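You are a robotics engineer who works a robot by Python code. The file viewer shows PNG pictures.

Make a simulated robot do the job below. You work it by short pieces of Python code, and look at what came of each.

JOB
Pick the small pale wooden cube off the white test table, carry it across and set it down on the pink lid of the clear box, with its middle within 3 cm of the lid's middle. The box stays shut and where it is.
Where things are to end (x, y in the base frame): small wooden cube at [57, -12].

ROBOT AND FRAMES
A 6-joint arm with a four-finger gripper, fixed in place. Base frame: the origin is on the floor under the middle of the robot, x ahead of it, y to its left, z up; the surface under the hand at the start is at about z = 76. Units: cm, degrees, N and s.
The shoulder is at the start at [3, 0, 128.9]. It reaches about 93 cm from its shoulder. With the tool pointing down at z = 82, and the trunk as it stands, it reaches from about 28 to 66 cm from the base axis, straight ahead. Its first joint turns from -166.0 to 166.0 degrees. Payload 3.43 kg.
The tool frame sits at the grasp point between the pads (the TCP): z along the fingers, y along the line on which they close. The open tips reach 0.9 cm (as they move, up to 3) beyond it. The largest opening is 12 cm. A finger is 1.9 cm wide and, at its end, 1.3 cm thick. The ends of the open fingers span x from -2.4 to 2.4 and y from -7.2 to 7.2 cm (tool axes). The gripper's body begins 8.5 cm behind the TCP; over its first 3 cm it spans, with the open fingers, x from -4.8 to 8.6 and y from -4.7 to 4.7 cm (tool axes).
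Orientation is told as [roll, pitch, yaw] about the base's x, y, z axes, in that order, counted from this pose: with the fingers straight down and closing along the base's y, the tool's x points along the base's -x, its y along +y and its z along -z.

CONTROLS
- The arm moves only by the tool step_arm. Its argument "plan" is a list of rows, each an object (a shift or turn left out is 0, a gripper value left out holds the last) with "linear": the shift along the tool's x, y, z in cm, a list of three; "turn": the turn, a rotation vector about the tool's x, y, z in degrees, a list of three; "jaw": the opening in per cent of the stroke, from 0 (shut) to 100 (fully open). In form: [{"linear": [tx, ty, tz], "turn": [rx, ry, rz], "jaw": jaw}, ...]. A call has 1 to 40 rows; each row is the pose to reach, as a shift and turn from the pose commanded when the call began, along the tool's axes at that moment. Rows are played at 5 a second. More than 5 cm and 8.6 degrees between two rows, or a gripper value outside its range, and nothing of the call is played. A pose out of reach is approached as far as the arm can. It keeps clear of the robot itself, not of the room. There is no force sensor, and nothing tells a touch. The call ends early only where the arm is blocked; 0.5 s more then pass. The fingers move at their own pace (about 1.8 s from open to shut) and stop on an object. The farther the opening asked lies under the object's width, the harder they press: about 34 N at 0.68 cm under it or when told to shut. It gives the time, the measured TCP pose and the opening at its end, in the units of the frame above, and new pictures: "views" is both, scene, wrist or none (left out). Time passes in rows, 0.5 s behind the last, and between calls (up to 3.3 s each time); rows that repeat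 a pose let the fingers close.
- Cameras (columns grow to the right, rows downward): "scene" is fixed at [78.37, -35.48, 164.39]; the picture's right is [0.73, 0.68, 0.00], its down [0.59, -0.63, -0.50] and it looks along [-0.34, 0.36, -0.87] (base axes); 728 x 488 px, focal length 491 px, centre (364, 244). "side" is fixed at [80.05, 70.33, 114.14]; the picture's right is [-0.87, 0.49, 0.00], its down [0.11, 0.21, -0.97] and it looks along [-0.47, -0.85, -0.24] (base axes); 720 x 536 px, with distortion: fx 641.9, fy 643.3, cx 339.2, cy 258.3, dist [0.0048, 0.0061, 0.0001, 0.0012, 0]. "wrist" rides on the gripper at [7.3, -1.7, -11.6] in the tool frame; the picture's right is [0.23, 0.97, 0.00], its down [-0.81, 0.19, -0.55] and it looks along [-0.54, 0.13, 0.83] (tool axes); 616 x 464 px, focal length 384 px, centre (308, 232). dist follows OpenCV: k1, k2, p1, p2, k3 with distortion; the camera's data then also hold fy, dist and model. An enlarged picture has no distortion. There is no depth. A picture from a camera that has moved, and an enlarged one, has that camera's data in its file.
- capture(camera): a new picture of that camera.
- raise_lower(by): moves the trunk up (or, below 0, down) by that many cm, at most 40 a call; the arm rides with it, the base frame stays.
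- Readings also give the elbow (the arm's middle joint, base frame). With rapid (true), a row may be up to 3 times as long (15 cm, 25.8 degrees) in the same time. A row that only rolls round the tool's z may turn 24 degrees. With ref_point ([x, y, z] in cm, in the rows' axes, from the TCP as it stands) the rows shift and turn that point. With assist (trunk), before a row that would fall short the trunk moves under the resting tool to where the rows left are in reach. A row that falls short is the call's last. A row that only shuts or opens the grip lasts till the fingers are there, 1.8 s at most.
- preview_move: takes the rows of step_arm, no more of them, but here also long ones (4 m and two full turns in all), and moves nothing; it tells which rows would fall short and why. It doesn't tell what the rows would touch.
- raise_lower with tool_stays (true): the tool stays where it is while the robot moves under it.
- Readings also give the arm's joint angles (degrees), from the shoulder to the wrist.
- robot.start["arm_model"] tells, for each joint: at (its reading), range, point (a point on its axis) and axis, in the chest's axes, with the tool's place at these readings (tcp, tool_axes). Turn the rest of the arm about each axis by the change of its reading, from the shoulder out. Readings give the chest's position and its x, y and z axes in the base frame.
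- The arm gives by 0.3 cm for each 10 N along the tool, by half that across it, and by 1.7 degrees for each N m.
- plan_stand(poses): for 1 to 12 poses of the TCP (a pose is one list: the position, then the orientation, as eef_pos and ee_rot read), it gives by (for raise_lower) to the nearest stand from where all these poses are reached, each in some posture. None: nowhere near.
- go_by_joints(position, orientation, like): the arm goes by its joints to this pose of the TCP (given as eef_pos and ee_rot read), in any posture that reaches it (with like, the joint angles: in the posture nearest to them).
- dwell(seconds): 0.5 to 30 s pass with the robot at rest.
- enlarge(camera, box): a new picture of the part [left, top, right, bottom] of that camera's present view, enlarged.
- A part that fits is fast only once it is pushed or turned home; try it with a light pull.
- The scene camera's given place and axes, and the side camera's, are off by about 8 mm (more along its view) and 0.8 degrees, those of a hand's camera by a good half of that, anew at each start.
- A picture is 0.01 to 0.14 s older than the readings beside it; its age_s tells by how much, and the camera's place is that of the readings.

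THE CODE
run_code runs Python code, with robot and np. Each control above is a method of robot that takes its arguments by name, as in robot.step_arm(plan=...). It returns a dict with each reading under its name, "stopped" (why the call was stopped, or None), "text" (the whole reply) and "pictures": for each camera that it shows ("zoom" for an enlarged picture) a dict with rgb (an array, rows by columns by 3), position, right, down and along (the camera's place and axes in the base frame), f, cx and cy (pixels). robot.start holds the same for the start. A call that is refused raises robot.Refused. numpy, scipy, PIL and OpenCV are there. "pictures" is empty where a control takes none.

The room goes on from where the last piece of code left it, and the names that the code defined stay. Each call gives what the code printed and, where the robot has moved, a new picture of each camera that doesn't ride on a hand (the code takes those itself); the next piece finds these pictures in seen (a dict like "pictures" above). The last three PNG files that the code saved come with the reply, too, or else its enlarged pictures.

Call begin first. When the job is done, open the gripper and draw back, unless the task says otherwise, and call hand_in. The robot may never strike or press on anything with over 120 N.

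Request:
begin()

```text
The code runs in /workdir/runs/start0.
t: 0.0
eef_pos: [52.9, 17.55, 109.75]
ee_rot: [0.0, 0.0, -0.1]
finger_gap: 11.98
joint angles: [-19.4, 40.8, 0.0, 90.4, 0.0, 48.8, 19.4]
elbow: [27.52, 8.39, 153.21]
trunk travel left (down, up): [-20.0, 24.0]
chest position: [-0.04, -0.04, 128.94]
chest axes: [[1.0, -0.0002, 0.0], [0.0002, 1.0, 0.0], [0.0, 0.0, 1.0]]
at 0 s; pictures: scene, side
```

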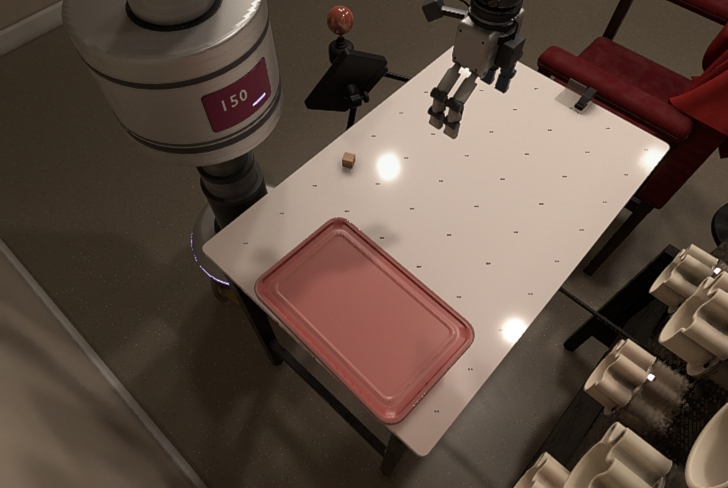

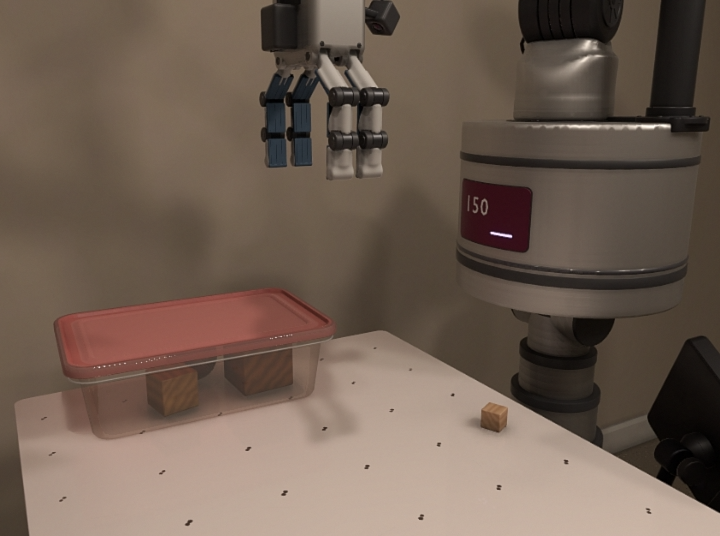

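```python
from PIL import Image
print(robot.start.keys())
for k,v in robot.start['pictures'].items():
    print(k,{a:b for a,b in v.items() if a!='rgb'})
print(robot.start['arm_model'])
w=robot.capture(camera='wrist')
print(w['text'])
pw=w['pictures']['wrist']
print({a:b for a,b in pw.items() if a!='rgb'})
Image.fromarray(pw['rgb']).save('w0.png')
z1=robot.enlarge(camera='scene',box=[318,135,378,185])
z2=robot.enlarge(camera='side',box=[464,390,524,445])
Image.fromarray(z1['pictures']['zoom']['rgb']).save('z1.png')
Image.fromarray(z2['pictures']['zoom']['rgb']).save('z2.png')
for z in (z1,z2): print({a:(b if a!='rgb' else b.shape) for a,b in z['pictures']['zoom'].items()})
```

```text
dict_keys(['stopped', 'text', 't', 'eef_pos', 'ee_rot', 'finger_gap', 'joint angles', 'elbow', 'trunk travel left (down, up)', 'chest position', 'chest axes', 'pictures', 'arm_model'])
scene {'position': array([ 78.37, -35.48, 164.39]), 'right': array([0.7296, 0.6839, 0.    ]), 'down': array([ 0.5923, -0.6319, -0.4999]), 'along': array([-0.3418,  0.3647, -0.8661]), 'f': 490.7, 'cx': 364.0, 'cy': 244.0, 'age_s': 0.033}
wrist {'position': array([ 45.64,  15.91, 121.32]), 'right': array([-2.295e-01,  9.733e-01,  1.000e-04]), 'down': array([0.8114, 0.1912, 0.5523]), 'along': array([ 0.5376,  0.1269, -0.8337]), 'f': 383.5, 'cx': 308.0, 'cy': 232.0, 'age_s': 0.049}
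side {'position': array([ 80.05,  70.33, 114.14]), 'right': array([-0.8732,  0.4874,  0.    ]), 'down': array([ 0.1149,  0.2059, -0.9718]), 'along': array([-0.4737, -0.8485, -0.2358]), 'f': 641.9, 'cx': 339.2, 'cy': 258.3, 'fy': 643.3, 'dist': array([0.0048, 0.0061, 0.0001, 0.0012, 0.    ]), 'model': 'radial', 'age_s': 0.053}
{'at': [-19.39, 40.77, 0.0, 90.45, 0.0, 48.78, 19.41], 'range': [[-164.0, 164.0], [-84.0, 118.0], [0.0, 0.0], [2.0, 147.0], [-164.0, 164.0], [-115.0, 115.0], [-172.0, 172.0]], 'point': [[3.0, 0.0, -16.38], [3.0, 0.0, 0.0], [9.53, 2.3, 8.03], [27.43, 8.6, 24.36], [37.14, 12.02, 20.26], [52.88, 17.56, 5.64], [52.89, 17.56, -1.36]], 'axis': [[0.0, 0.0, -1.0], [-0.3321, 0.9433, 0.0], [0.0, 0.0, 0.0], [-0.3321, 0.9433, 0.0], [0.7095, 0.2498, -0.6589], [-0.3321, 0.9432, 0.0], [0.0001, 0.0, -1.0]], 'slides': [False, False, False, False, False, False, False], 'tcp': [52.89, 17.56, -19.16], 'tool_axes': [[-1.0, 0.0002, -0.0001], [0.0002, 1.0, 0.0], [0.0001, 0.0, -1.0]]}
taken
{'position': array([ 45.64,  15.91, 121.32]), 'right': array([-2.295e-01,  9.733e-01,  1.000e-04]), 'down': array([0.8114, 0.1912, 0.5523]), 'along': array([ 0.5376,  0.1269, -0.8337]), 'f': 383.5, 'cx': 308.0, 'cy': 232.0, 'age_s': 0.049}
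{'position': array([ 78.37, -35.48, 164.39]), 'right': array([0.7296, 0.6839, 0.    ]), 'down': array([ 0.5923, -0.6319, -0.4999]), 'along': array([-0.3418,  0.3647, -0.8661]), 'f': 4789.3, 'cx': 520.2, 'cy': 1063.8, 'age_s': 0.033, 'rgb': (488, 728, 3)}
{'position': array([ 80.05,  70.33, 114.14]), 'right': array([-0.8732,  0.4874,  0.    ]), 'down': array([ 0.1149,  0.2059, -0.9718]), 'along': array([-0.4737, -0.8485, -0.2358]), 'f': 6320.2, 'cx': -1161.3, 'cy': -1292.1, 'age_s': 0.053, 'rgb': (540, 720, 3)}
at 0 s; pictures: w0.png, z1.png, z2.png
```

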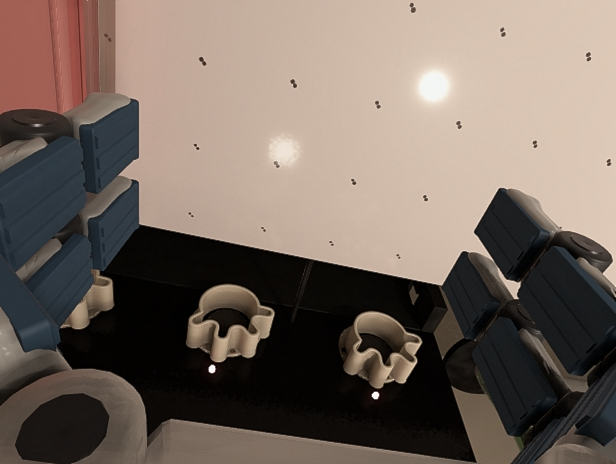

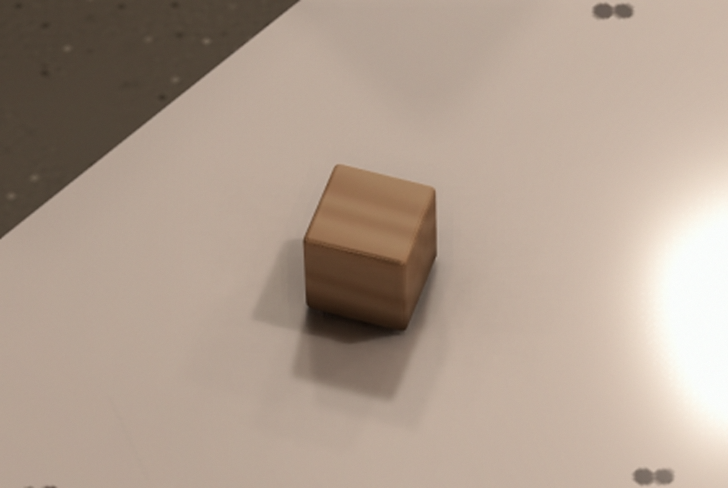

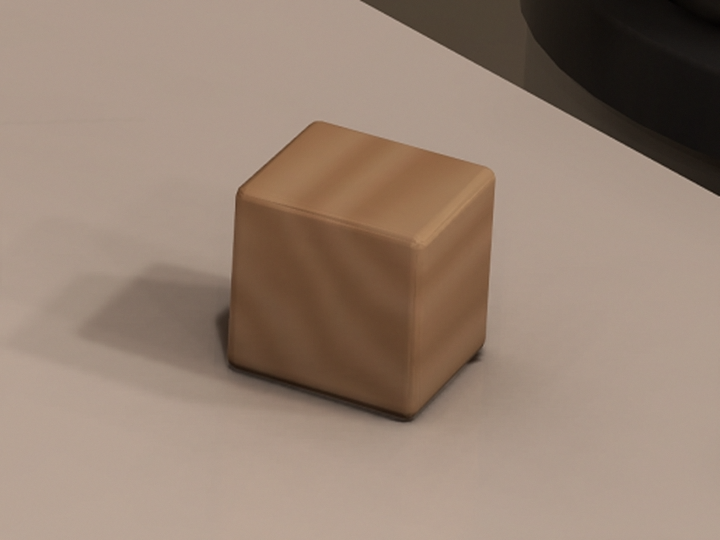

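```python
def ray(p,u,v):
    d=p['along']+p['right']*(u-p['cx'])/p['f']+p['down']*(v-p['cy'])/p.get('fy',p['f'])
    return np.array(p['position']),d/np.linalg.norm(d)
def onz(p,u,v,z):
    o,d=ray(p,u,v); return o+d*(z-o[2])/d[2]
def tri(*rs):
    A=np.zeros((3,3));b=np.zeros(3)
    for o,d in rs:
        M=np.eye(3)-np.outer(d,d);A+=M;b+=M@o
    x=np.linalg.solve(A,b)
    return x,[float(np.linalg.norm(np.cross(x-o,d))) for o,d in rs]
def proj(p,x):
    r=np.array(x)-p['position'];z=r@p['along']
    return np.array([p['cx']+p['f']*(r@p['right'])/z,p['cy']+p.get('fy',p['f'])*(r@p['down'])/z])
np.set_printoptions(precision=2,suppress=True)
a=z1['pictures']['zoom'];b=z2['pictures']['zoom']
print(tri(ray(a,371,213),ray(b,366,183)))
for uv in [(337,164),(436,187),(405,263),(303,239)]: print('scene top',onz(a,*uv,78.5))
for uv in [(317,120),(496,169),(416,246),(236,193)]: print('side top',onz(b,*uv,78.5))
for uv in [(307,306),(405,330),(437,257)]: print('scene bot',onz(a,*uv,76))
for uv in [(228,366),(410,421),(485,351)]: print('side bot',onz(b,*uv,76))
S=robot.start['pictures']['scene'];D=robot.start['pictures']['side']
z3=robot.enlarge(camera='scene',box=[240,205,490,435])
z4=robot.enlarge(camera='side',box=[40,260,350,450])
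Image.fromarray(z3['pictures']['zoom']['rgb']).save('z3.png')
Image.fromarray(z4['pictures']['zoom']['rgb']).save('z4.png')
```

```text
(array([26.33, 15.27, 77.1 ]), [0.6471777815443385, 0.6471777815443347])
scene top [24.87 15.38 78.5 ]
scene top [27.02 16.45 78.5 ]
scene top [28.06 14.34 78.5 ]
scene top [25.86 13.25 78.5 ]
side top [28.72 16.15 78.5 ]
side top [27.72 18.23 78.5 ]
side top [29.97 19.26 78.5 ]
side top [30.93 17.17 78.5 ]
scene bot [25.81 13.29 76.  ]
scene bot [27.98 14.35 76.  ]
scene bot [27.02 16.44 76.  ]
side bot [30.66 16.91 76.  ]
side bot [29.65 19.03 76.  ]
side bot [27.63 18.17 76.  ]
at 0 s; pictures: z3.png, z4.png
```

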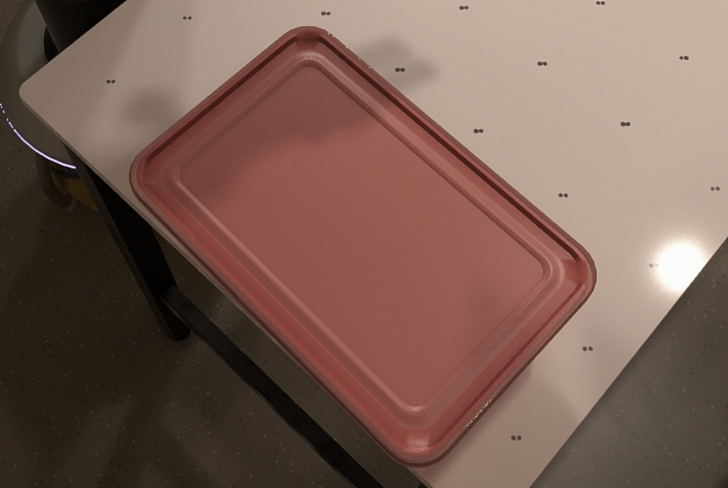

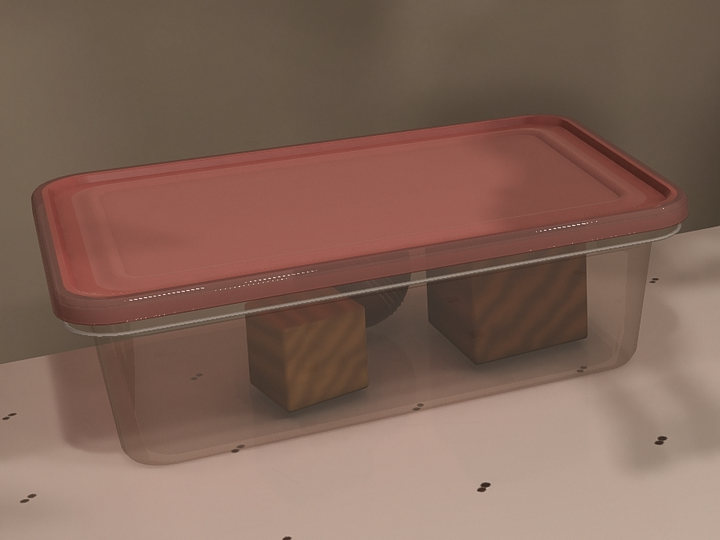

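```python
from scipy.spatial.transform import Rotation as Ro
c=z3['pictures']['zoom'];d=z4['pictures']['zoom']
for n,(p,q) in dict(a=((308,66),(624,196)),b=((182,182),(525,133)),c=((412,408),(107,194)),d=((545,271),(126,277))).items():
    print(n,tri(ray(c,*p),ray(d,*q)))
R0=np.diag([-1.,1,-1])
def Rof(rpy): return Ro.from_euler('xyz',rpy,degrees=True).as_matrix()@R0
st={'pos':np.array(robot.start['eef_pos']),'R':Rof(robot.start['ee_rot'])}
st['pos']=np.array([52.9,17.55,109.75]); st['R']=Rof([0,0,0])
def rows_to(pos,rpy,step=3.0,ang=6,jaw=None,frm=None):
    p0,Rc=(st['pos'],st['R']) if frm is None else frm
    dl=Rc.T@(np.array(pos,float)-p0); rv=Ro.from_matrix(Rc.T@Rof(rpy)).as_rotvec(degrees=True)
    n=int(max(1,np.ceil(np.linalg.norm(dl)/step),np.ceil(np.linalg.norm(rv)/ang)))
    rows=[]
    for i in range(1,n+1):
        r={'linear':(dl*i/n).tolist(),'turn':(rv*i/n).tolist()}
        if jaw is not None:r['jaw']=jaw
        rows.append(r)
    return rows
for P in ([26.8,15,77.5],[26.8,15,90],[32,17.5,92]):
    print(P,robot.preview_move(plan=rows_to(P,[0,0,26]))['text'])
print(robot.plan_stand(poses=[[26.8,15,77.5,0,0,26],[26.8,15,98,0,0,26],[57,-12,98,0,0,0],[57,-12,87,0,0,0]])['text'])
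```

```text
a (array([42.81, -4.26, 85.04]), [0.39075207824207897, 0.39075207824206537])
b (array([ 42.85, -19.35,  84.83]), [0.27545409476704547, 0.27545409476705485])
c (array([ 69.26, -19.93,  84.78]), [0.36320419331719817, 0.3632041933172213])
d (array([70.21, -4.88, 85.22]), [0.6442909264790322, 0.6442909264790767])
[26.8, 15, 77.5] every row is in reach
[26.8, 15, 90] every row is in reach
[32, 17.5, 92] every row is in reach
by: -10.0
at 0 s; pictures: scene, side
```

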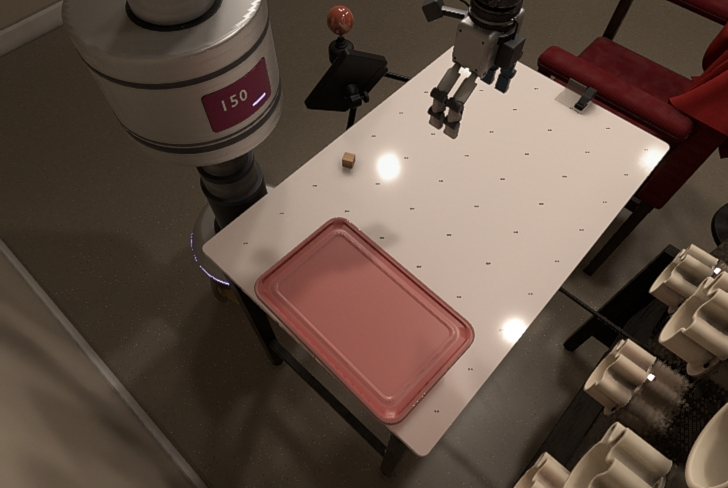

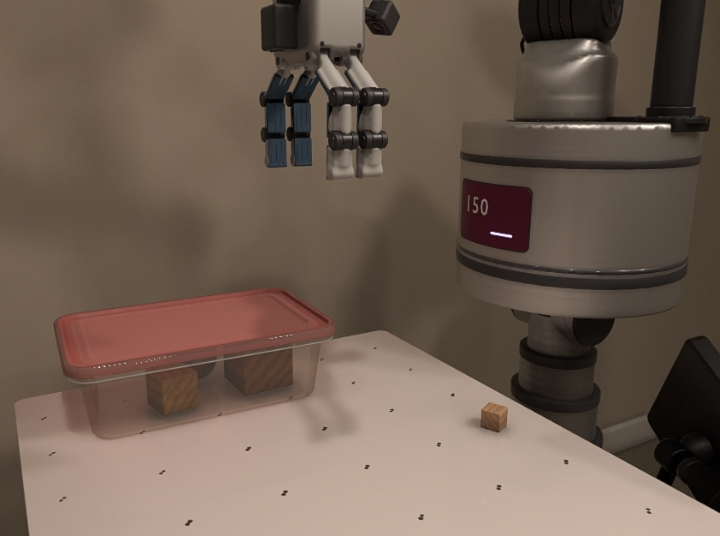

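```python
def show(r):
    print({k:r[k] for k in ('stopped','t','eef_pos','ee_rot','finger_gap','joint angles','chest position')})
def go(pos,rpy,step=3.0,ang=6,jaw=None,views='wrist',hold=1):
    rows=rows_to(pos,rpy,step,ang,jaw); rows+= [rows[-1]]*hold
    kw={'views':views} if views else {}
    r=robot.step_arm(plan=rows,**kw)
    show(r)
    if r['stopped'] is None:
        st['pos']=np.array(pos,float);st['R']=Rof(rpy)
    else:
        print(r['text']); st['pos']=np.array(r['eef_pos']);st['R']=Rof(r['ee_rot'])
    return r
r=go([31,17.3,90],[0,0,26],step=2.5,jaw=60)
w1=r['pictures']['wrist'];Image.fromarray(w1['rgb']).save('w1.png')
print({a:b for a,b in w1.items() if a!='rgb'})
```

```text
{'stopped': None, 't': 3.0, 'eef_pos': [31.03, 17.51, 89.77], 'ee_rot': [0.0, -0.1, 25.9], 'finger_gap': 7.22, 'joint angles': [-32.0, 52.8, 0.0, 129.0, 0.8, -1.9, 5.3], 'chest position': [-0.04, -0.07, 128.95]}
{'position': array([ 25.26,  12.75, 101.3 ]), 'right': array([-0.63,  0.77,  0.  ]), 'down': array([0.64, 0.53, 0.55]), 'along': array([ 0.43,  0.35, -0.83]), 'f': 383.5, 'cx': 308.0, 'cy': 232.0, 'age_s': 0.024}
at 3 s; pictures: scene, side, w1.png
```

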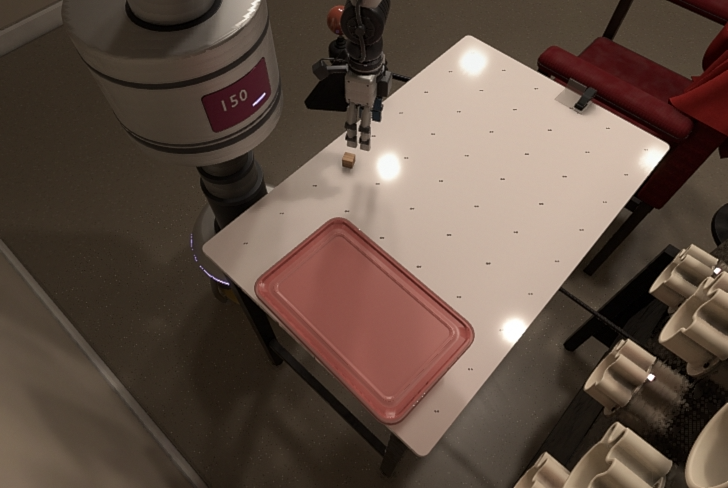

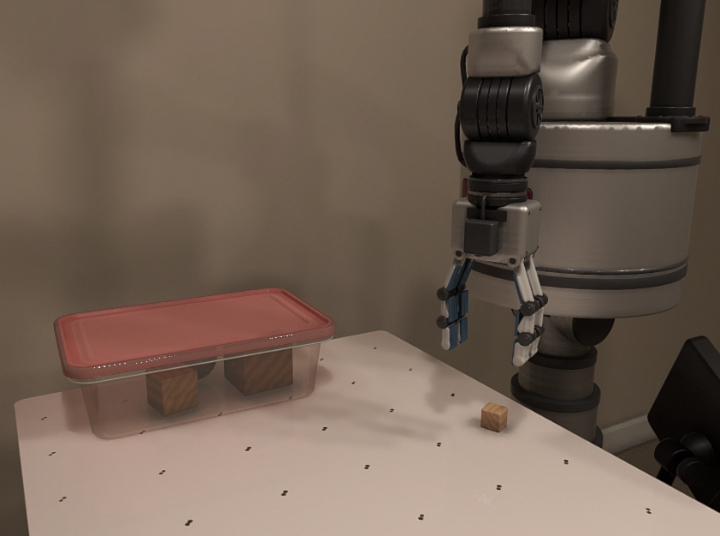

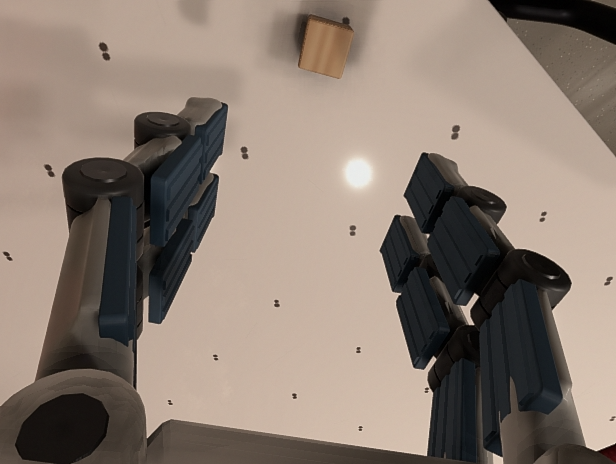

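```python
z=robot.enlarge(camera='wrist',box=[266,0,386,90]);e1=z['pictures']['zoom'];Image.fromarray(e1['rgb']).save('e1.png')
print({a:(b if a!='rgb' else b.shape) for a,b in e1.items()})
for zz in (78,78.5):
    P=np.array([onz(w1,*uv,zz) for uv in [(309,15),(354,28),(342,79),(298,68)]]);print(P,P.mean(0))
```

```text
{'position': array([ 25.26,  12.75, 101.3 ]), 'right': array([-0.63,  0.77,  0.  ]), 'down': array([0.64, 0.53, 0.55]), 'along': array([ 0.43,  0.35, -0.83]), 'f': 1968.8, 'cx': 215.6, 'cy': 1190.9, 'age_s': 0.024, 'rgb': (464, 616, 3)}
[[26.54 13.86 78.  ]
 [25.48 16.13 78.  ]
 [27.83 17.38 78.  ]
 [28.97 15.04 78.  ]] [27.21 15.6  78.  ]
[[26.51 13.84 78.5 ]
 [25.48 16.06 78.5 ]
 [27.78 17.28 78.5 ]
 [28.89 14.99 78.5 ]] [27.16 15.54 78.5 ]
at 3 s; pictures: e1.png
```

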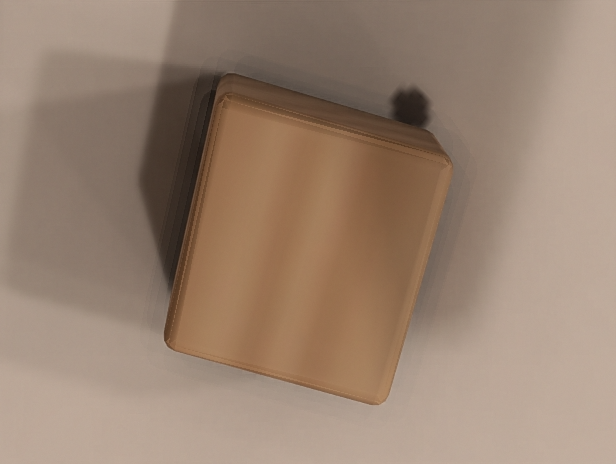

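```python
c1=[(220,92),(456,159),(386,408),(161,347)]
P=np.array([onz(e1,*uv,78.4) for uv in c1]);print(P,P.mean(0),np.linalg.norm(P-np.roll(P,1,0),axis=1))
r=go([27.3,15.5,84],[0,0,26],step=1.5,jaw=60)
w2=r['pictures']['wrist'];Image.fromarray(w2['rgb']).save('w2.png')
u=proj(w2,[27.2,15.6,78]);print(u)
z=robot.enlarge(camera='wrist',box=[int(u[0]-80),int(u[1]-60),int(u[0]+80),int(u[1]+60)]);e2=z['pictures']['zoom'];Image.fromarray(e2['rgb']).save('e2.png')
z=robot.enlarge(camera='side',box=[420,320,580,440]);s2=z['pictures']['zoom'];Image.fromarray(s2['rgb']).save('s2.png')
```

```text
[[26.63 13.92 78.4 ]
 [25.55 16.2  78.4 ]
 [27.84 17.28 78.4 ]
 [28.91 14.96 78.4 ]] [27.23 15.59 78.4 ] [2.51 2.52 2.52 2.56]
{'stopped': None, 't': 4.4, 'eef_pos': [27.48, 15.66, 83.99], 'ee_rot': [-0.1, -0.1, 25.9], 'finger_gap': 7.22, 'joint angles': [-32.9, 63.7, 0.0, 130.5, 0.5, -14.2, 6.4], 'chest position': [-0.05, -0.04, 128.95]}
[310.93 158.73]
at 4 s; pictures: scene, side, w2.png, e2.png, s2.png
```

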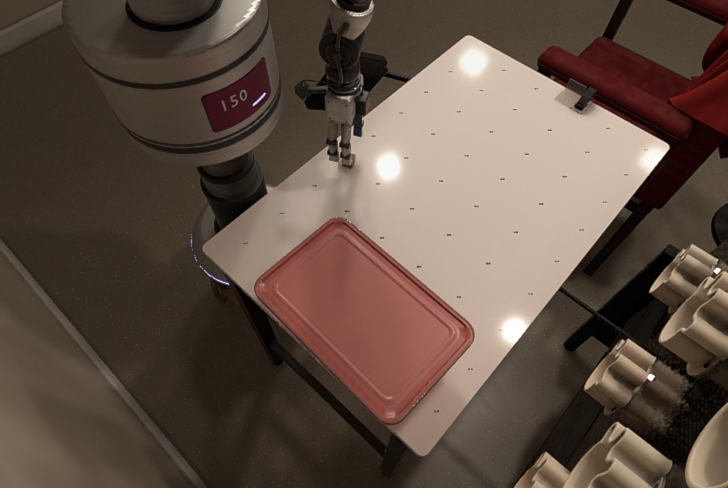

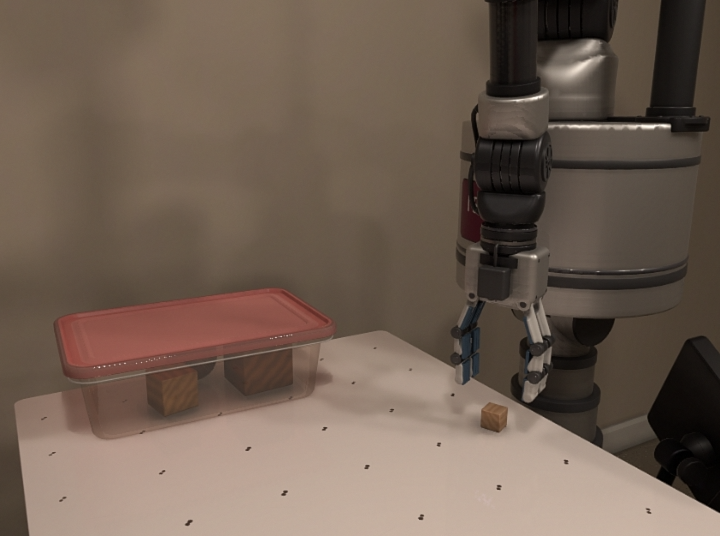

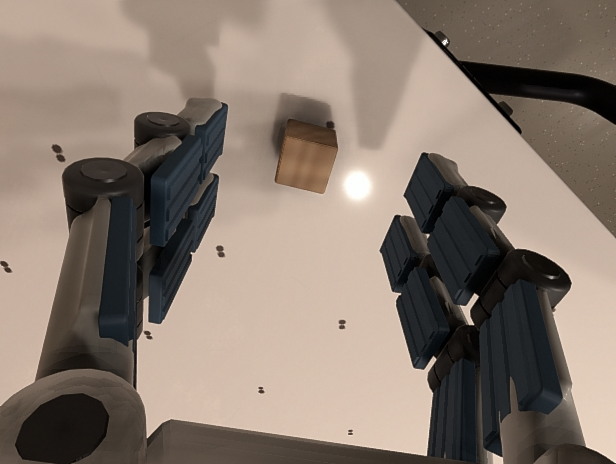

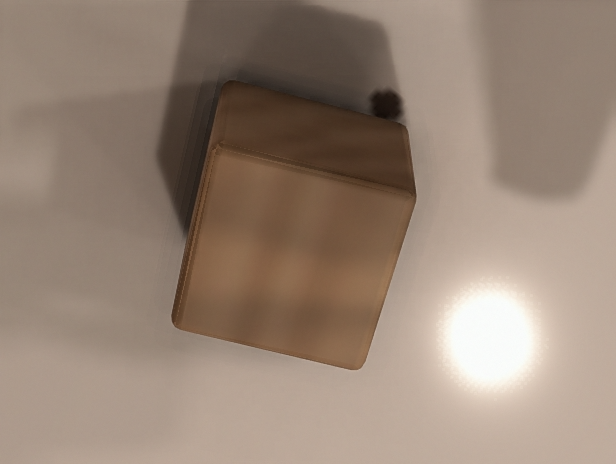

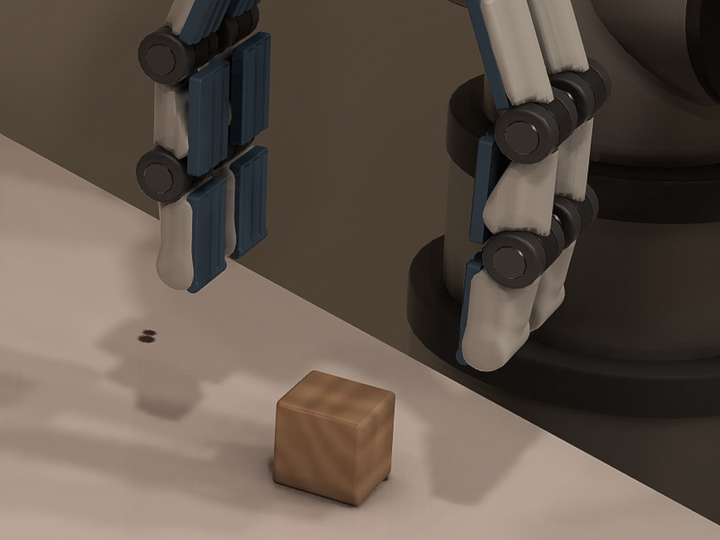

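```python
c2=[(212,142),(418,193),(362,372),(169,326)]
T=[tri(ray(e1,*p),ray(e2,*q)) for p,q in zip(c1,c2)]
for t in T: print(t)
print(np.mean([t[0] for t in T],0))
P=np.array([onz(e2,*uv,78.4) for uv in c2]);print(P,P.mean(0),np.linalg.norm(P-np.roll(P,1,0),axis=1))
r=go([27.3,15.5,84],[0,0,26],jaw=22,hold=4)
w3=r['pictures']['wrist'];Image.fromarray(w3['rgb']).save('w3.png')
z=robot.enlarge(camera='side',box=[420,320,580,440]);s3=z['pictures']['zoom'];Image.fromarray(s3['rgb']).save('s3.png')
z=robot.enlarge(camera='scene',box=[290,110,400,190]);t3=z['pictures']['zoom'];Image.fromarray(t3['rgb']).save('t3.png')
```

```text
(array([26.63, 13.79, 79.19]), [0.10472952788607151, 0.10472952788606904])
(array([25.6 , 16.  , 79.14]), [0.10266594845307844, 0.10266594845308556])
(array([27.82, 17.06, 79.06]), [0.10620609918299595, 0.1062060991830006])
(array([28.85, 14.81, 79.06]), [0.09982457828302371, 0.09982457828302252])
[27.22 15.42 79.11]
[[26.92 13.83 78.4 ]
 [25.84 16.14 78.4 ]
 [28.12 17.21 78.4 ]
 [29.19 14.87 78.4 ]] [27.52 15.52 78.4 ] [2.5  2.55 2.52 2.57]
{'stopped': None, 't': 6.1, 'eef_pos': [27.48, 15.66, 84.0], 'ee_rot': [-0.1, -0.1, 25.9], 'finger_gap': 2.68, 'joint angles': [-32.9, 63.7, 0.0, 130.5, 0.5, -14.2, 6.4], 'chest position': [-0.04, -0.04, 128.94]}
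at 6 s; pictures: scene, side, w3.png, s3.png, t3.png
```

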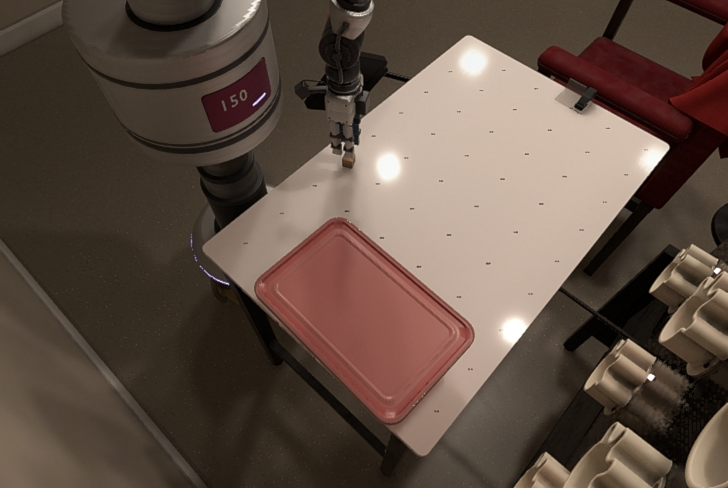

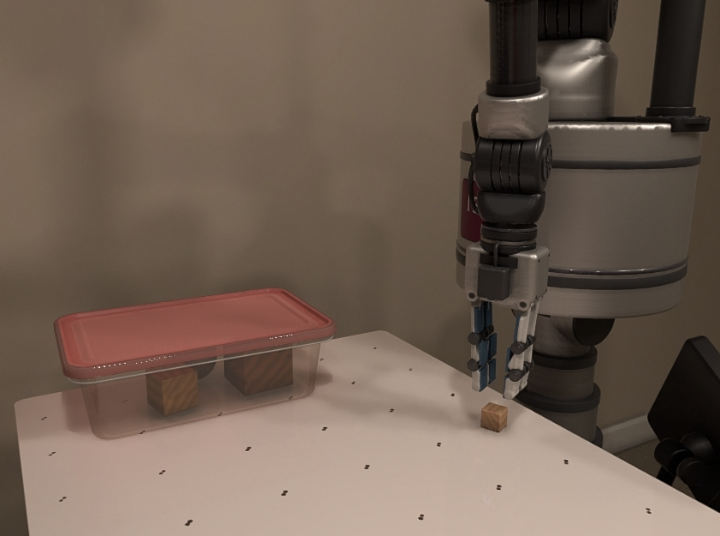

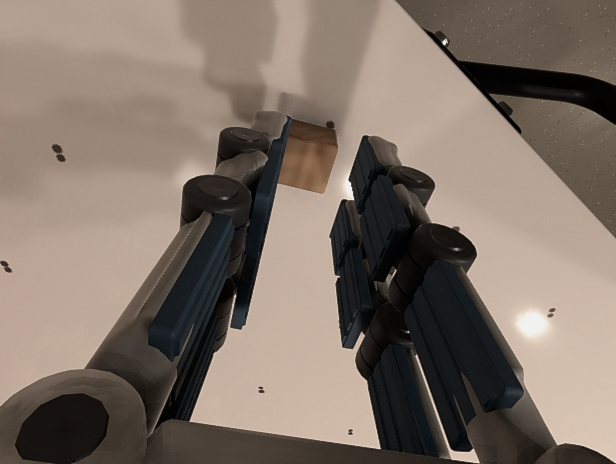

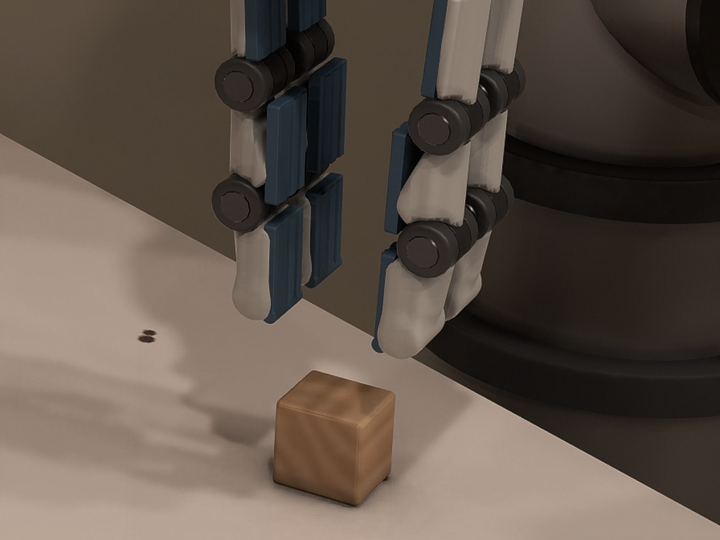

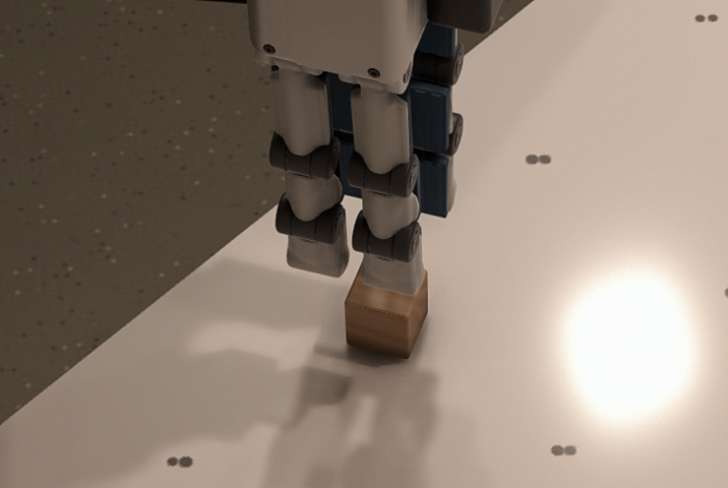

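```python
tcp=np.array(r['eef_pos']);Rt=Rof(r['ee_rot'])
pad=tri(ray(s3,375,351),ray(t3,447,216));print('pad',pad)
cub=[tri(ray(a,*p),ray(b,*q))[0] for p,q in [((337,164),(496,169)),((436,187),(416,246)),((405,263),(236,193)),((303,239),(317,120))]]
cub=np.array(cub);print(cub,cub.mean(0))
rel=Rt.T@(cub.mean(0)-pad[0]);print('cube top middle from pad corner, tool axes',rel, 'from mid tip',rel+np.array([-2.4,1.34,0]))
for L in (2.5,3):
  for q in ([-2.4,1.34,L],[-2.4,-1.34,L],[2.4,-1.34,L],[2.4,1.34,L]):
    X=tcp+Rt@np.array(q);print(q,X,proj(s3,X),proj(t3,X),proj(w3,X))
for zz in (78.5,79.1):
    X=np.array([27.25,15.45,zz]);print(proj(s3,X),proj(t3,X))
print('cube top mid seen',proj(s3,onz(b,366,183,78.5)),proj(t3,onz(a,371,213,78.5)))
```

```text
pad (array([27.26, 17.59, 79.75]), [0.6481233378075572, 0.6481233378075555])
[[24.67 15.81 77.1 ]
 [26.93 16.86 77.1 ]
 [27.99 14.71 77.13]
 [25.7  13.63 77.11]] [26.32 15.25 77.11]
cube top middle from pad corner, tool axes [ 1.87 -1.68  2.65] from mid tip [-0.53 -0.34  2.65]
[-2.4, 1.34, 2.5] [29.06 17.91 81.5 ] [356.05 294.47] [494.78 221.9 ] [324.48 249.65]
[-2.4, -1.34, 2.5] [30.23 15.5  81.51] [260.48 269.89] [472.7  276.79] [265.87 238.27]
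[2.4, -1.34, 2.5] [25.91 13.4  81.5 ] [328.71 211.62] [345.16 246.21] [288.02 135.6 ]
[2.4, 1.34, 2.5] [24.74 15.82 81.49] [420.98 233.95] [368.61 192.04] [356.37 151.36]
[-2.4, 1.34, 3] [29.06 17.91 81.  ] [354.89 312.  ] [494.74 231.19] [324.09 243.27]
[-2.4, -1.34, 3] [30.23 15.5  81.01] [259.49 287.12] [472.74 285.97] [266.89 232.03]
[2.4, -1.34, 3] [25.91 13.4  81.  ] [327.67 228.13] [345.72 255.45] [288.59 131.16]
[2.4, 1.34, 3] [24.74 15.81 80.99] [419.79 250.73] [369.06 201.39] [355.04 146.59]
[336.92 348.11] [413.06 288.2 ]
[338.16 328.07] [412.74 277.53]
cube top mid seen [336.16 398.84] [386.77 285.8 ]
at 6 s; pictures: none, as the robot has not moved
```

```python
r=go([27.82,15.42,84],[0,0,26],jaw=42,hold=3,views=None)
r=go([27.82,15.42,80.2],[0,0,26],step=0.8,jaw=42,hold=1)
w4=r['pictures']['wrist'];Image.fromarray(w4['rgb']).save('w4.png')
z=robot.enlarge(camera='side',box=[440,360,560,450]);s4=z['pictures']['zoom'];Image.fromarray(s4['rgb']).save('s4.png')
z=robot.enlarge(camera='scene',box=[300,125,400,195]);t4=z['pictures']['zoom'];Image.fromarray(t4['rgb']).save('t4.png')
```

```text
{'stopped': None, 't': 7.2, 'eef_pos': [27.71, 15.48, 83.89], 'ee_rot': [-0.1, -0.1, 25.9], 'finger_gap': 5.07, 'joint angles': [-32.1, 63.6, 0.0, 130.0, 0.6, -13.6, 5.7], 'chest position': [-0.05, -0.03, 128.94]}
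{'stopped': None, 't': 8.7, 'eef_pos': [27.67, 15.43, 80.02], 'ee_rot': [-0.1, 0.0, 25.9], 'finger_gap': 5.07, 'joint angles': [-32.0, 70.4, 0.0, 125.5, 0.5, -15.9, 5.6], 'chest position': [-0.06, -0.03, 128.95]}
at 9 s; pictures: scene, side, w4.png, s4.png, t4.png
```

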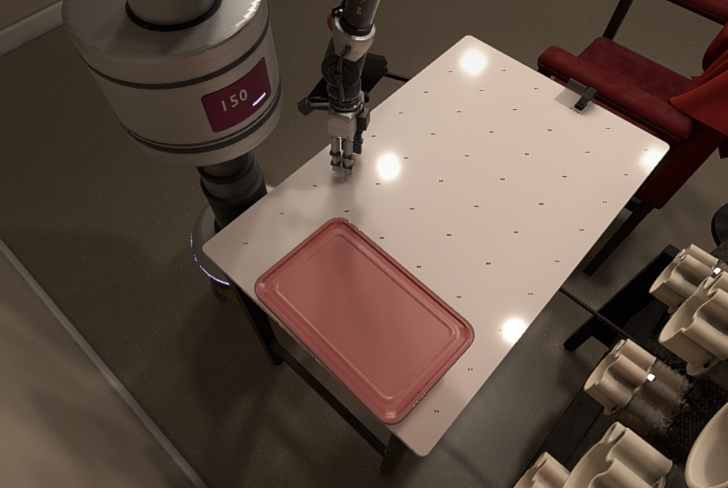

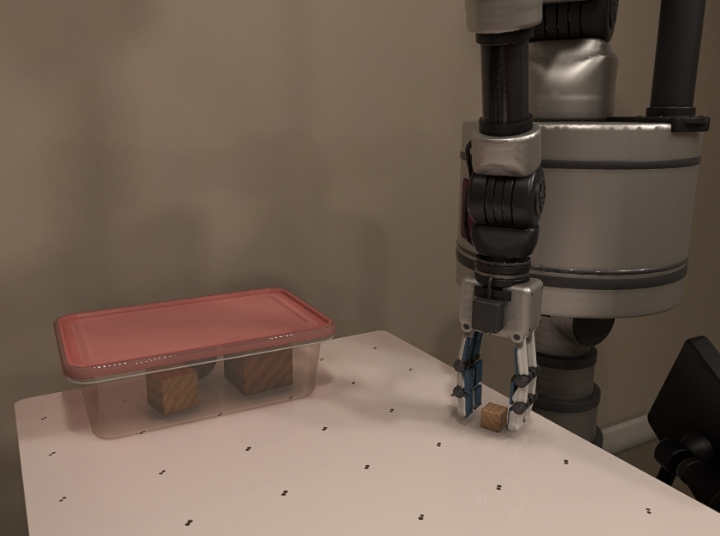

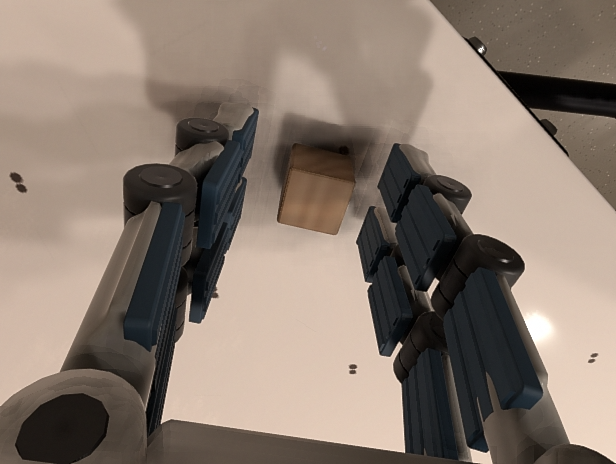

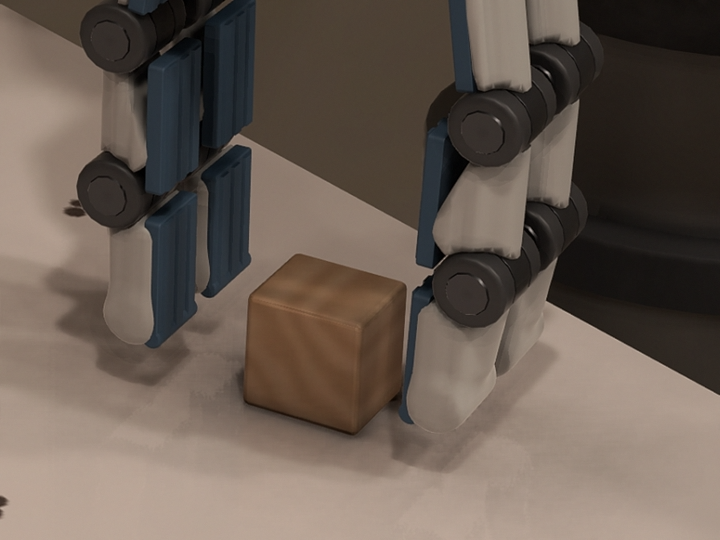

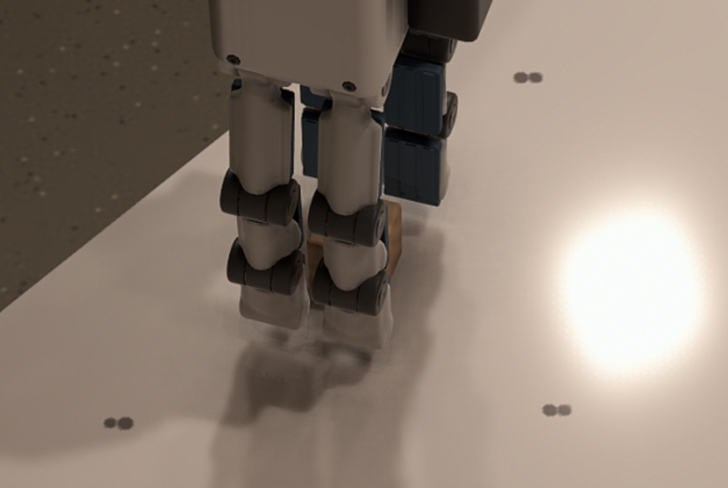

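```python
tcp=np.array(r['eef_pos']);Rt=Rof(r['ee_rot'])
pad=tri(ray(s4,402,423),ray(t4,440,206));print('pad',pad)
rel=Rt.T@(cub.mean(0)-pad[0]);print('from mid tip',rel+np.array([-2.4,2.535,0]))
c4=[(290,168),(355,182),(336,236),(276,221)]
for zz in (78.5,78.8):
    P=np.array([onz(w4,u-5,v+12,zz) for u,v in c4]);print(Rt.T@(P.mean(0)-tcp),np.linalg.norm(P-np.roll(P,1,0),axis=1))
for q in ([2.4,-2.53,2.8],[2.4,2.53,2.8],[.5,2.53,2.8],[-.5,2.53,2.8],[-2.4,2.53,2.8]):
    print(q,proj(w4,tcp+Rt@np.array(q)))
z=robot.enlarge(camera='wrist',box=[220,90,440,270]);Image.fromarray(z['pictures']['zoom']['rgb']).save('e4.png');e4=z['pictures']['zoom']
for q in ([2.4,-2.53,2.8],[2.4,2.53,2.8],[.5,2.53,2.8],[-.5,2.53,2.8],[-2.4,2.53,2.8]):
    print(q,proj(e4,tcp+Rt@np.array(q)))
```

```text
pad (array([27.15, 18.45, 75.8 ]), [0.653228566228342, 0.6532285662283517])
from mid tip [-0.26  0.02 -1.3 ]
[-0.52  0.13  1.52] [2.48 2.54 2.64 2.6 ]
[-0.35  0.09  1.22] [2.42 2.49 2.58 2.54]
[2.4, -2.53, 2.8] [258.27 118.4 ]
[2.4, 2.53, 2.8] [385.91 148.09]
[0.5, 2.53, 2.8] [370.49 190.2 ]
[-0.5, 2.53, 2.8] [363.13 210.29]
[-2.4, 2.53, 2.8] [350.4  245.07]
[2.4, -2.53, 2.8] [123.08  73.14]
[2.4, 2.53, 2.8] [452.15 149.67]
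[0.5, 2.53, 2.8] [412.4  258.24]
[-0.5, 2.53, 2.8] [393.44 310.02]
[-2.4, 2.53, 2.8] [360.61 399.69]
at 9 s; pictures: e4.png
```

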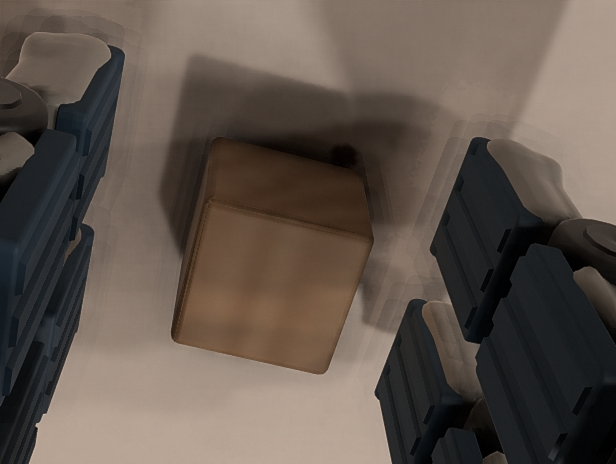

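```python
r=go([28.12,15.57,79.65],[0,0,26],step=0.4,jaw=42,hold=1,views=None)
rows=[{'jaw':j} for j in (36,31,27,24,21,18,15,15,15)]
r=robot.step_arm(plan=rows,views='wrist');show(r)
w5=r['pictures']['wrist'];Image.fromarray(w5['rgb']).save('w5.png')
z=robot.enlarge(camera='side',box=[440,360,560,450]);s5=z['pictures']['zoom'];Image.fromarray(s5['rgb']).save('s5.png')
z=robot.enlarge(camera='scene',box=[300,125,400,195]);t5=z['pictures']['zoom'];Image.fromarray(t5['rgb']).save('t5.png')
grasp=np.array(r['eef_pos'])
```

```text
{'stopped': None, 't': 9.4, 'eef_pos': [28.27, 15.56, 79.63], 'ee_rot': [-0.1, -0.1, 25.9], 'finger_gap': 5.07, 'joint angles': [-31.9, 71.1, 0.0, 124.2, 0.5, -15.4, 5.5], 'chest position': [-0.03, -0.04, 128.94]}
{'stopped': None, 't': 12.6, 'eef_pos': [28.26, 15.57, 79.63], 'ee_rot': [-0.1, 0.0, 25.9], 'finger_gap': 2.48, 'joint angles': [-31.9, 71.1, 0.0, 124.2, 0.5, -15.4, 5.5], 'chest position': [-0.04, -0.04, 128.94]}
at 13 s; pictures: scene, side, w5.png, s5.png, t5.png
```

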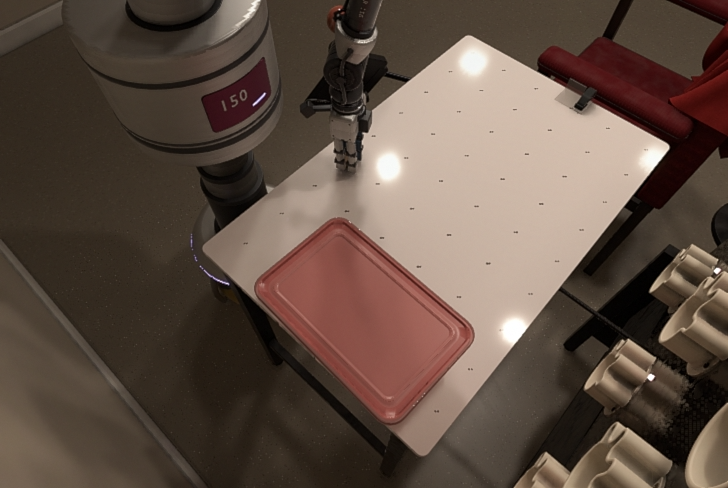

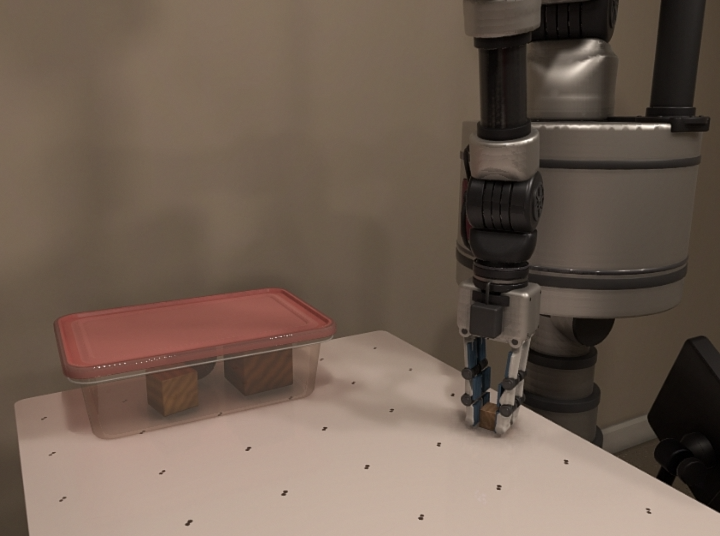

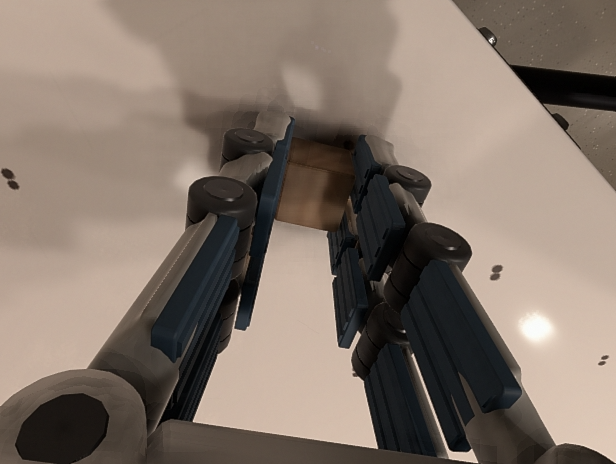

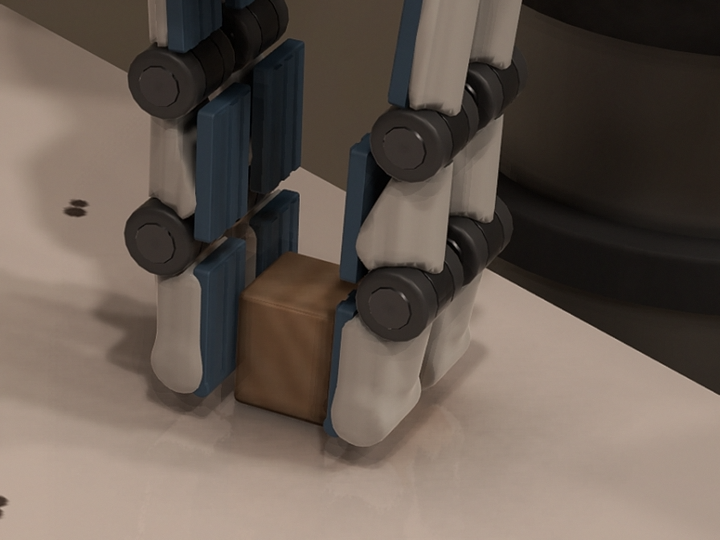

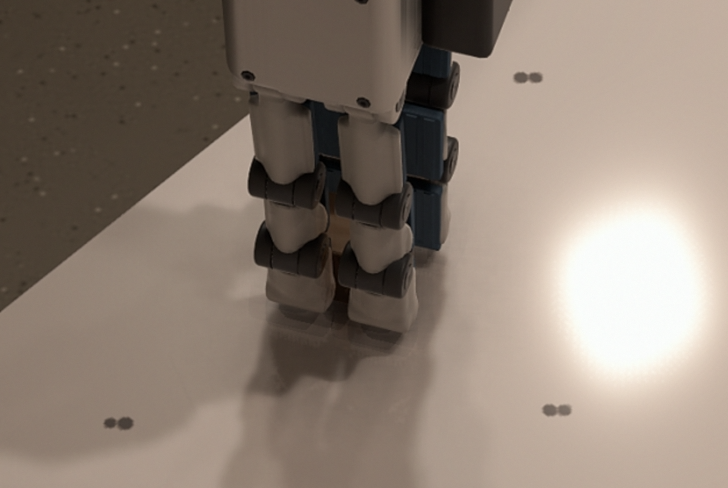

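```python
r=go([28.12,15.57,83],[0,0,26],step=1,hold=0,views=None)
r=go([38,15,97],[0,0,20],step=2,hold=1)
w6=r['pictures']['wrist'];Image.fromarray(w6['rgb']).save('w6.png')
u=proj(D,np.array(r['eef_pos'])-[0,0,2.5])
z=robot.enlarge(camera='side',box=[int(u[0]-60),int(u[1]-40),int(u[0]+60),int(u[1]+50)]);s6=z['pictures']['zoom'];Image.fromarray(s6['rgb']).save('s6.png')
print(robot.preview_move(plan=rows_to([56.8,-12,95],[0,0,0]))['text'])
print(robot.preview_move(plan=rows_to([56.8,-12,88],[0,0,0]))['text'])
```

```text
{'stopped': None, 't': 13.9, 'eef_pos': [28.12, 15.37, 82.93], 'ee_rot': [-0.1, 0.0, 25.9], 'finger_gap': 2.48, 'joint angles': [-31.7, 65.4, 0.0, 128.5, 0.5, -13.9, 5.2], 'chest position': [-0.04, -0.03, 128.94]}
{'stopped': None, 't': 16.3, 'eef_pos': [38.1, 15.01, 97.04], 'ee_rot': [0.1, 0.0, 19.9], 'finger_gap': 2.48, 'joint angles': [-23.1, 42.3, 0.0, 123.5, 0.5, 14.1, 2.6], 'chest position': [-0.02, -0.03, 128.94]}
every row is in reach
every row is in reach
at 16 s; pictures: scene, side, w6.png, s6.png
```

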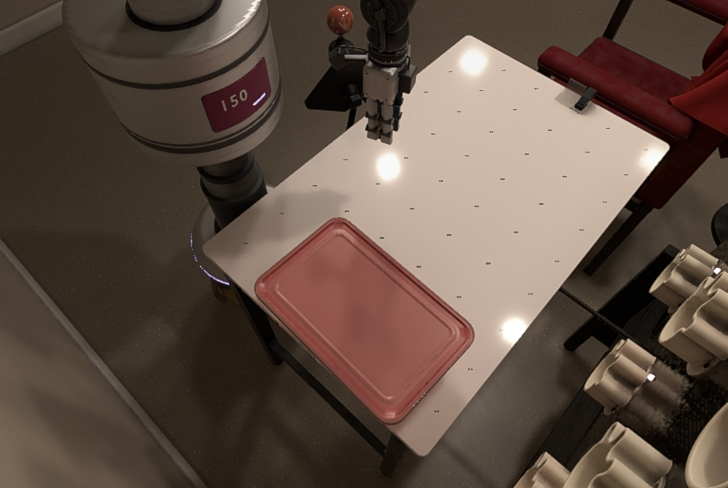

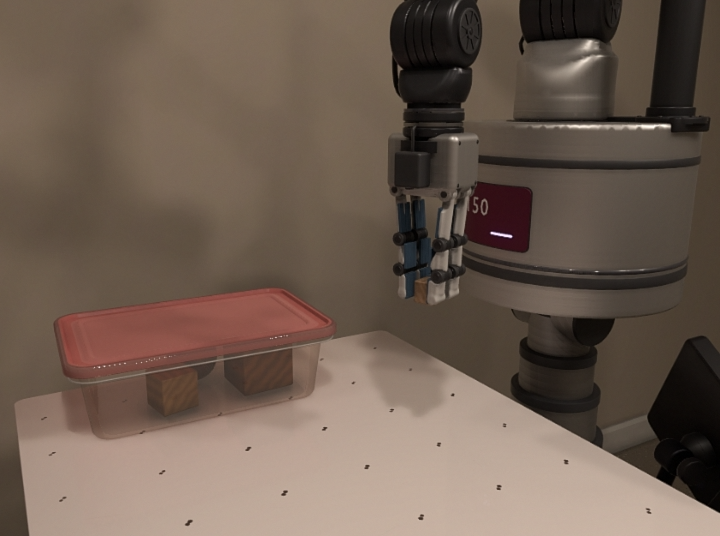

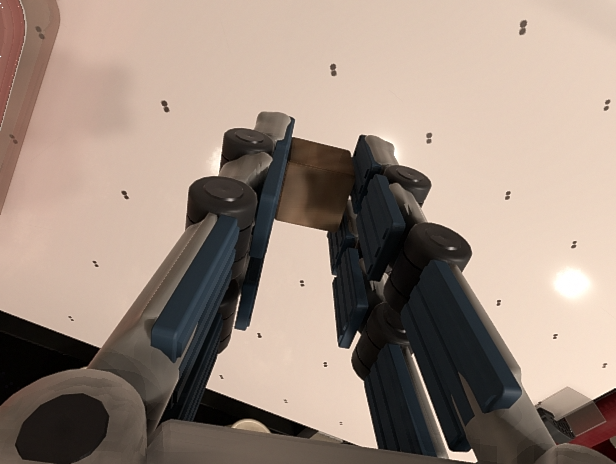

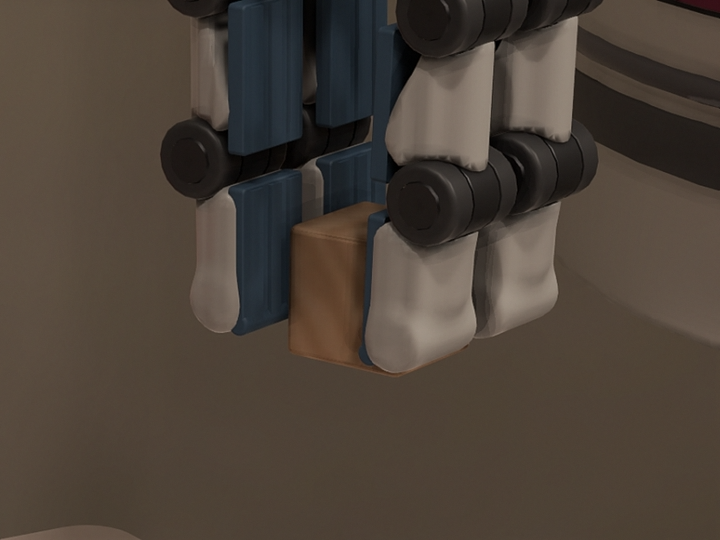

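```python
r=go([56.9,-12,97],[0,0,0],step=2.2,hold=0,views=None)
r=go([56.9,-12,94],[0,0,0],step=1,hold=1)
w7=r['pictures']['wrist'];Image.fromarray(w7['rgb']).save('w7.png')
u=proj(D,np.array(r['eef_pos'])-[0,0,5]);print(u)
z=robot.enlarge(camera='side',box=[int(u[0]-60),int(u[1]-40),int(u[0]+60),int(u[1]+50)]);s7=z['pictures']['zoom'];Image.fromarray(s7['rgb']).save('s7.png')
u=proj(S,np.array(r['eef_pos'])-[0,0,5]);print(u)
z=robot.enlarge(camera='scene',box=[int(u[0]-60),int(u[1]-40),int(u[0]+60),int(u[1]+40)]);t7=z['pictures']['zoom'];Image.fromarray(t7['rgb']).save('t7.png')
```

```text
{'stopped': None, 't': 19.8, 'eef_pos': [56.69, -12.06, 96.94], 'ee_rot': [-0.2, 0.0, 0.0], 'finger_gap': 2.48, 'joint angles': [12.5, 57.4, 0.0, 83.9, -0.3, 38.7, -12.3], 'chest position': [-0.05, -0.03, 128.95]}
{'stopped': None, 't': 20.7, 'eef_pos': [56.92, -11.81, 93.77], 'ee_rot': [-0.1, 0.1, 0.0], 'finger_gap': 2.48, 'joint angles': [12.4, 61.1, 0.0, 82.3, -0.3, 36.6, -12.2], 'chest position': [-0.01, -0.04, 128.94]}
[192.22 296.05]
[367.24 305.09]
at 21 s; pictures: scene, side, w7.png, s7.png, t7.png
```

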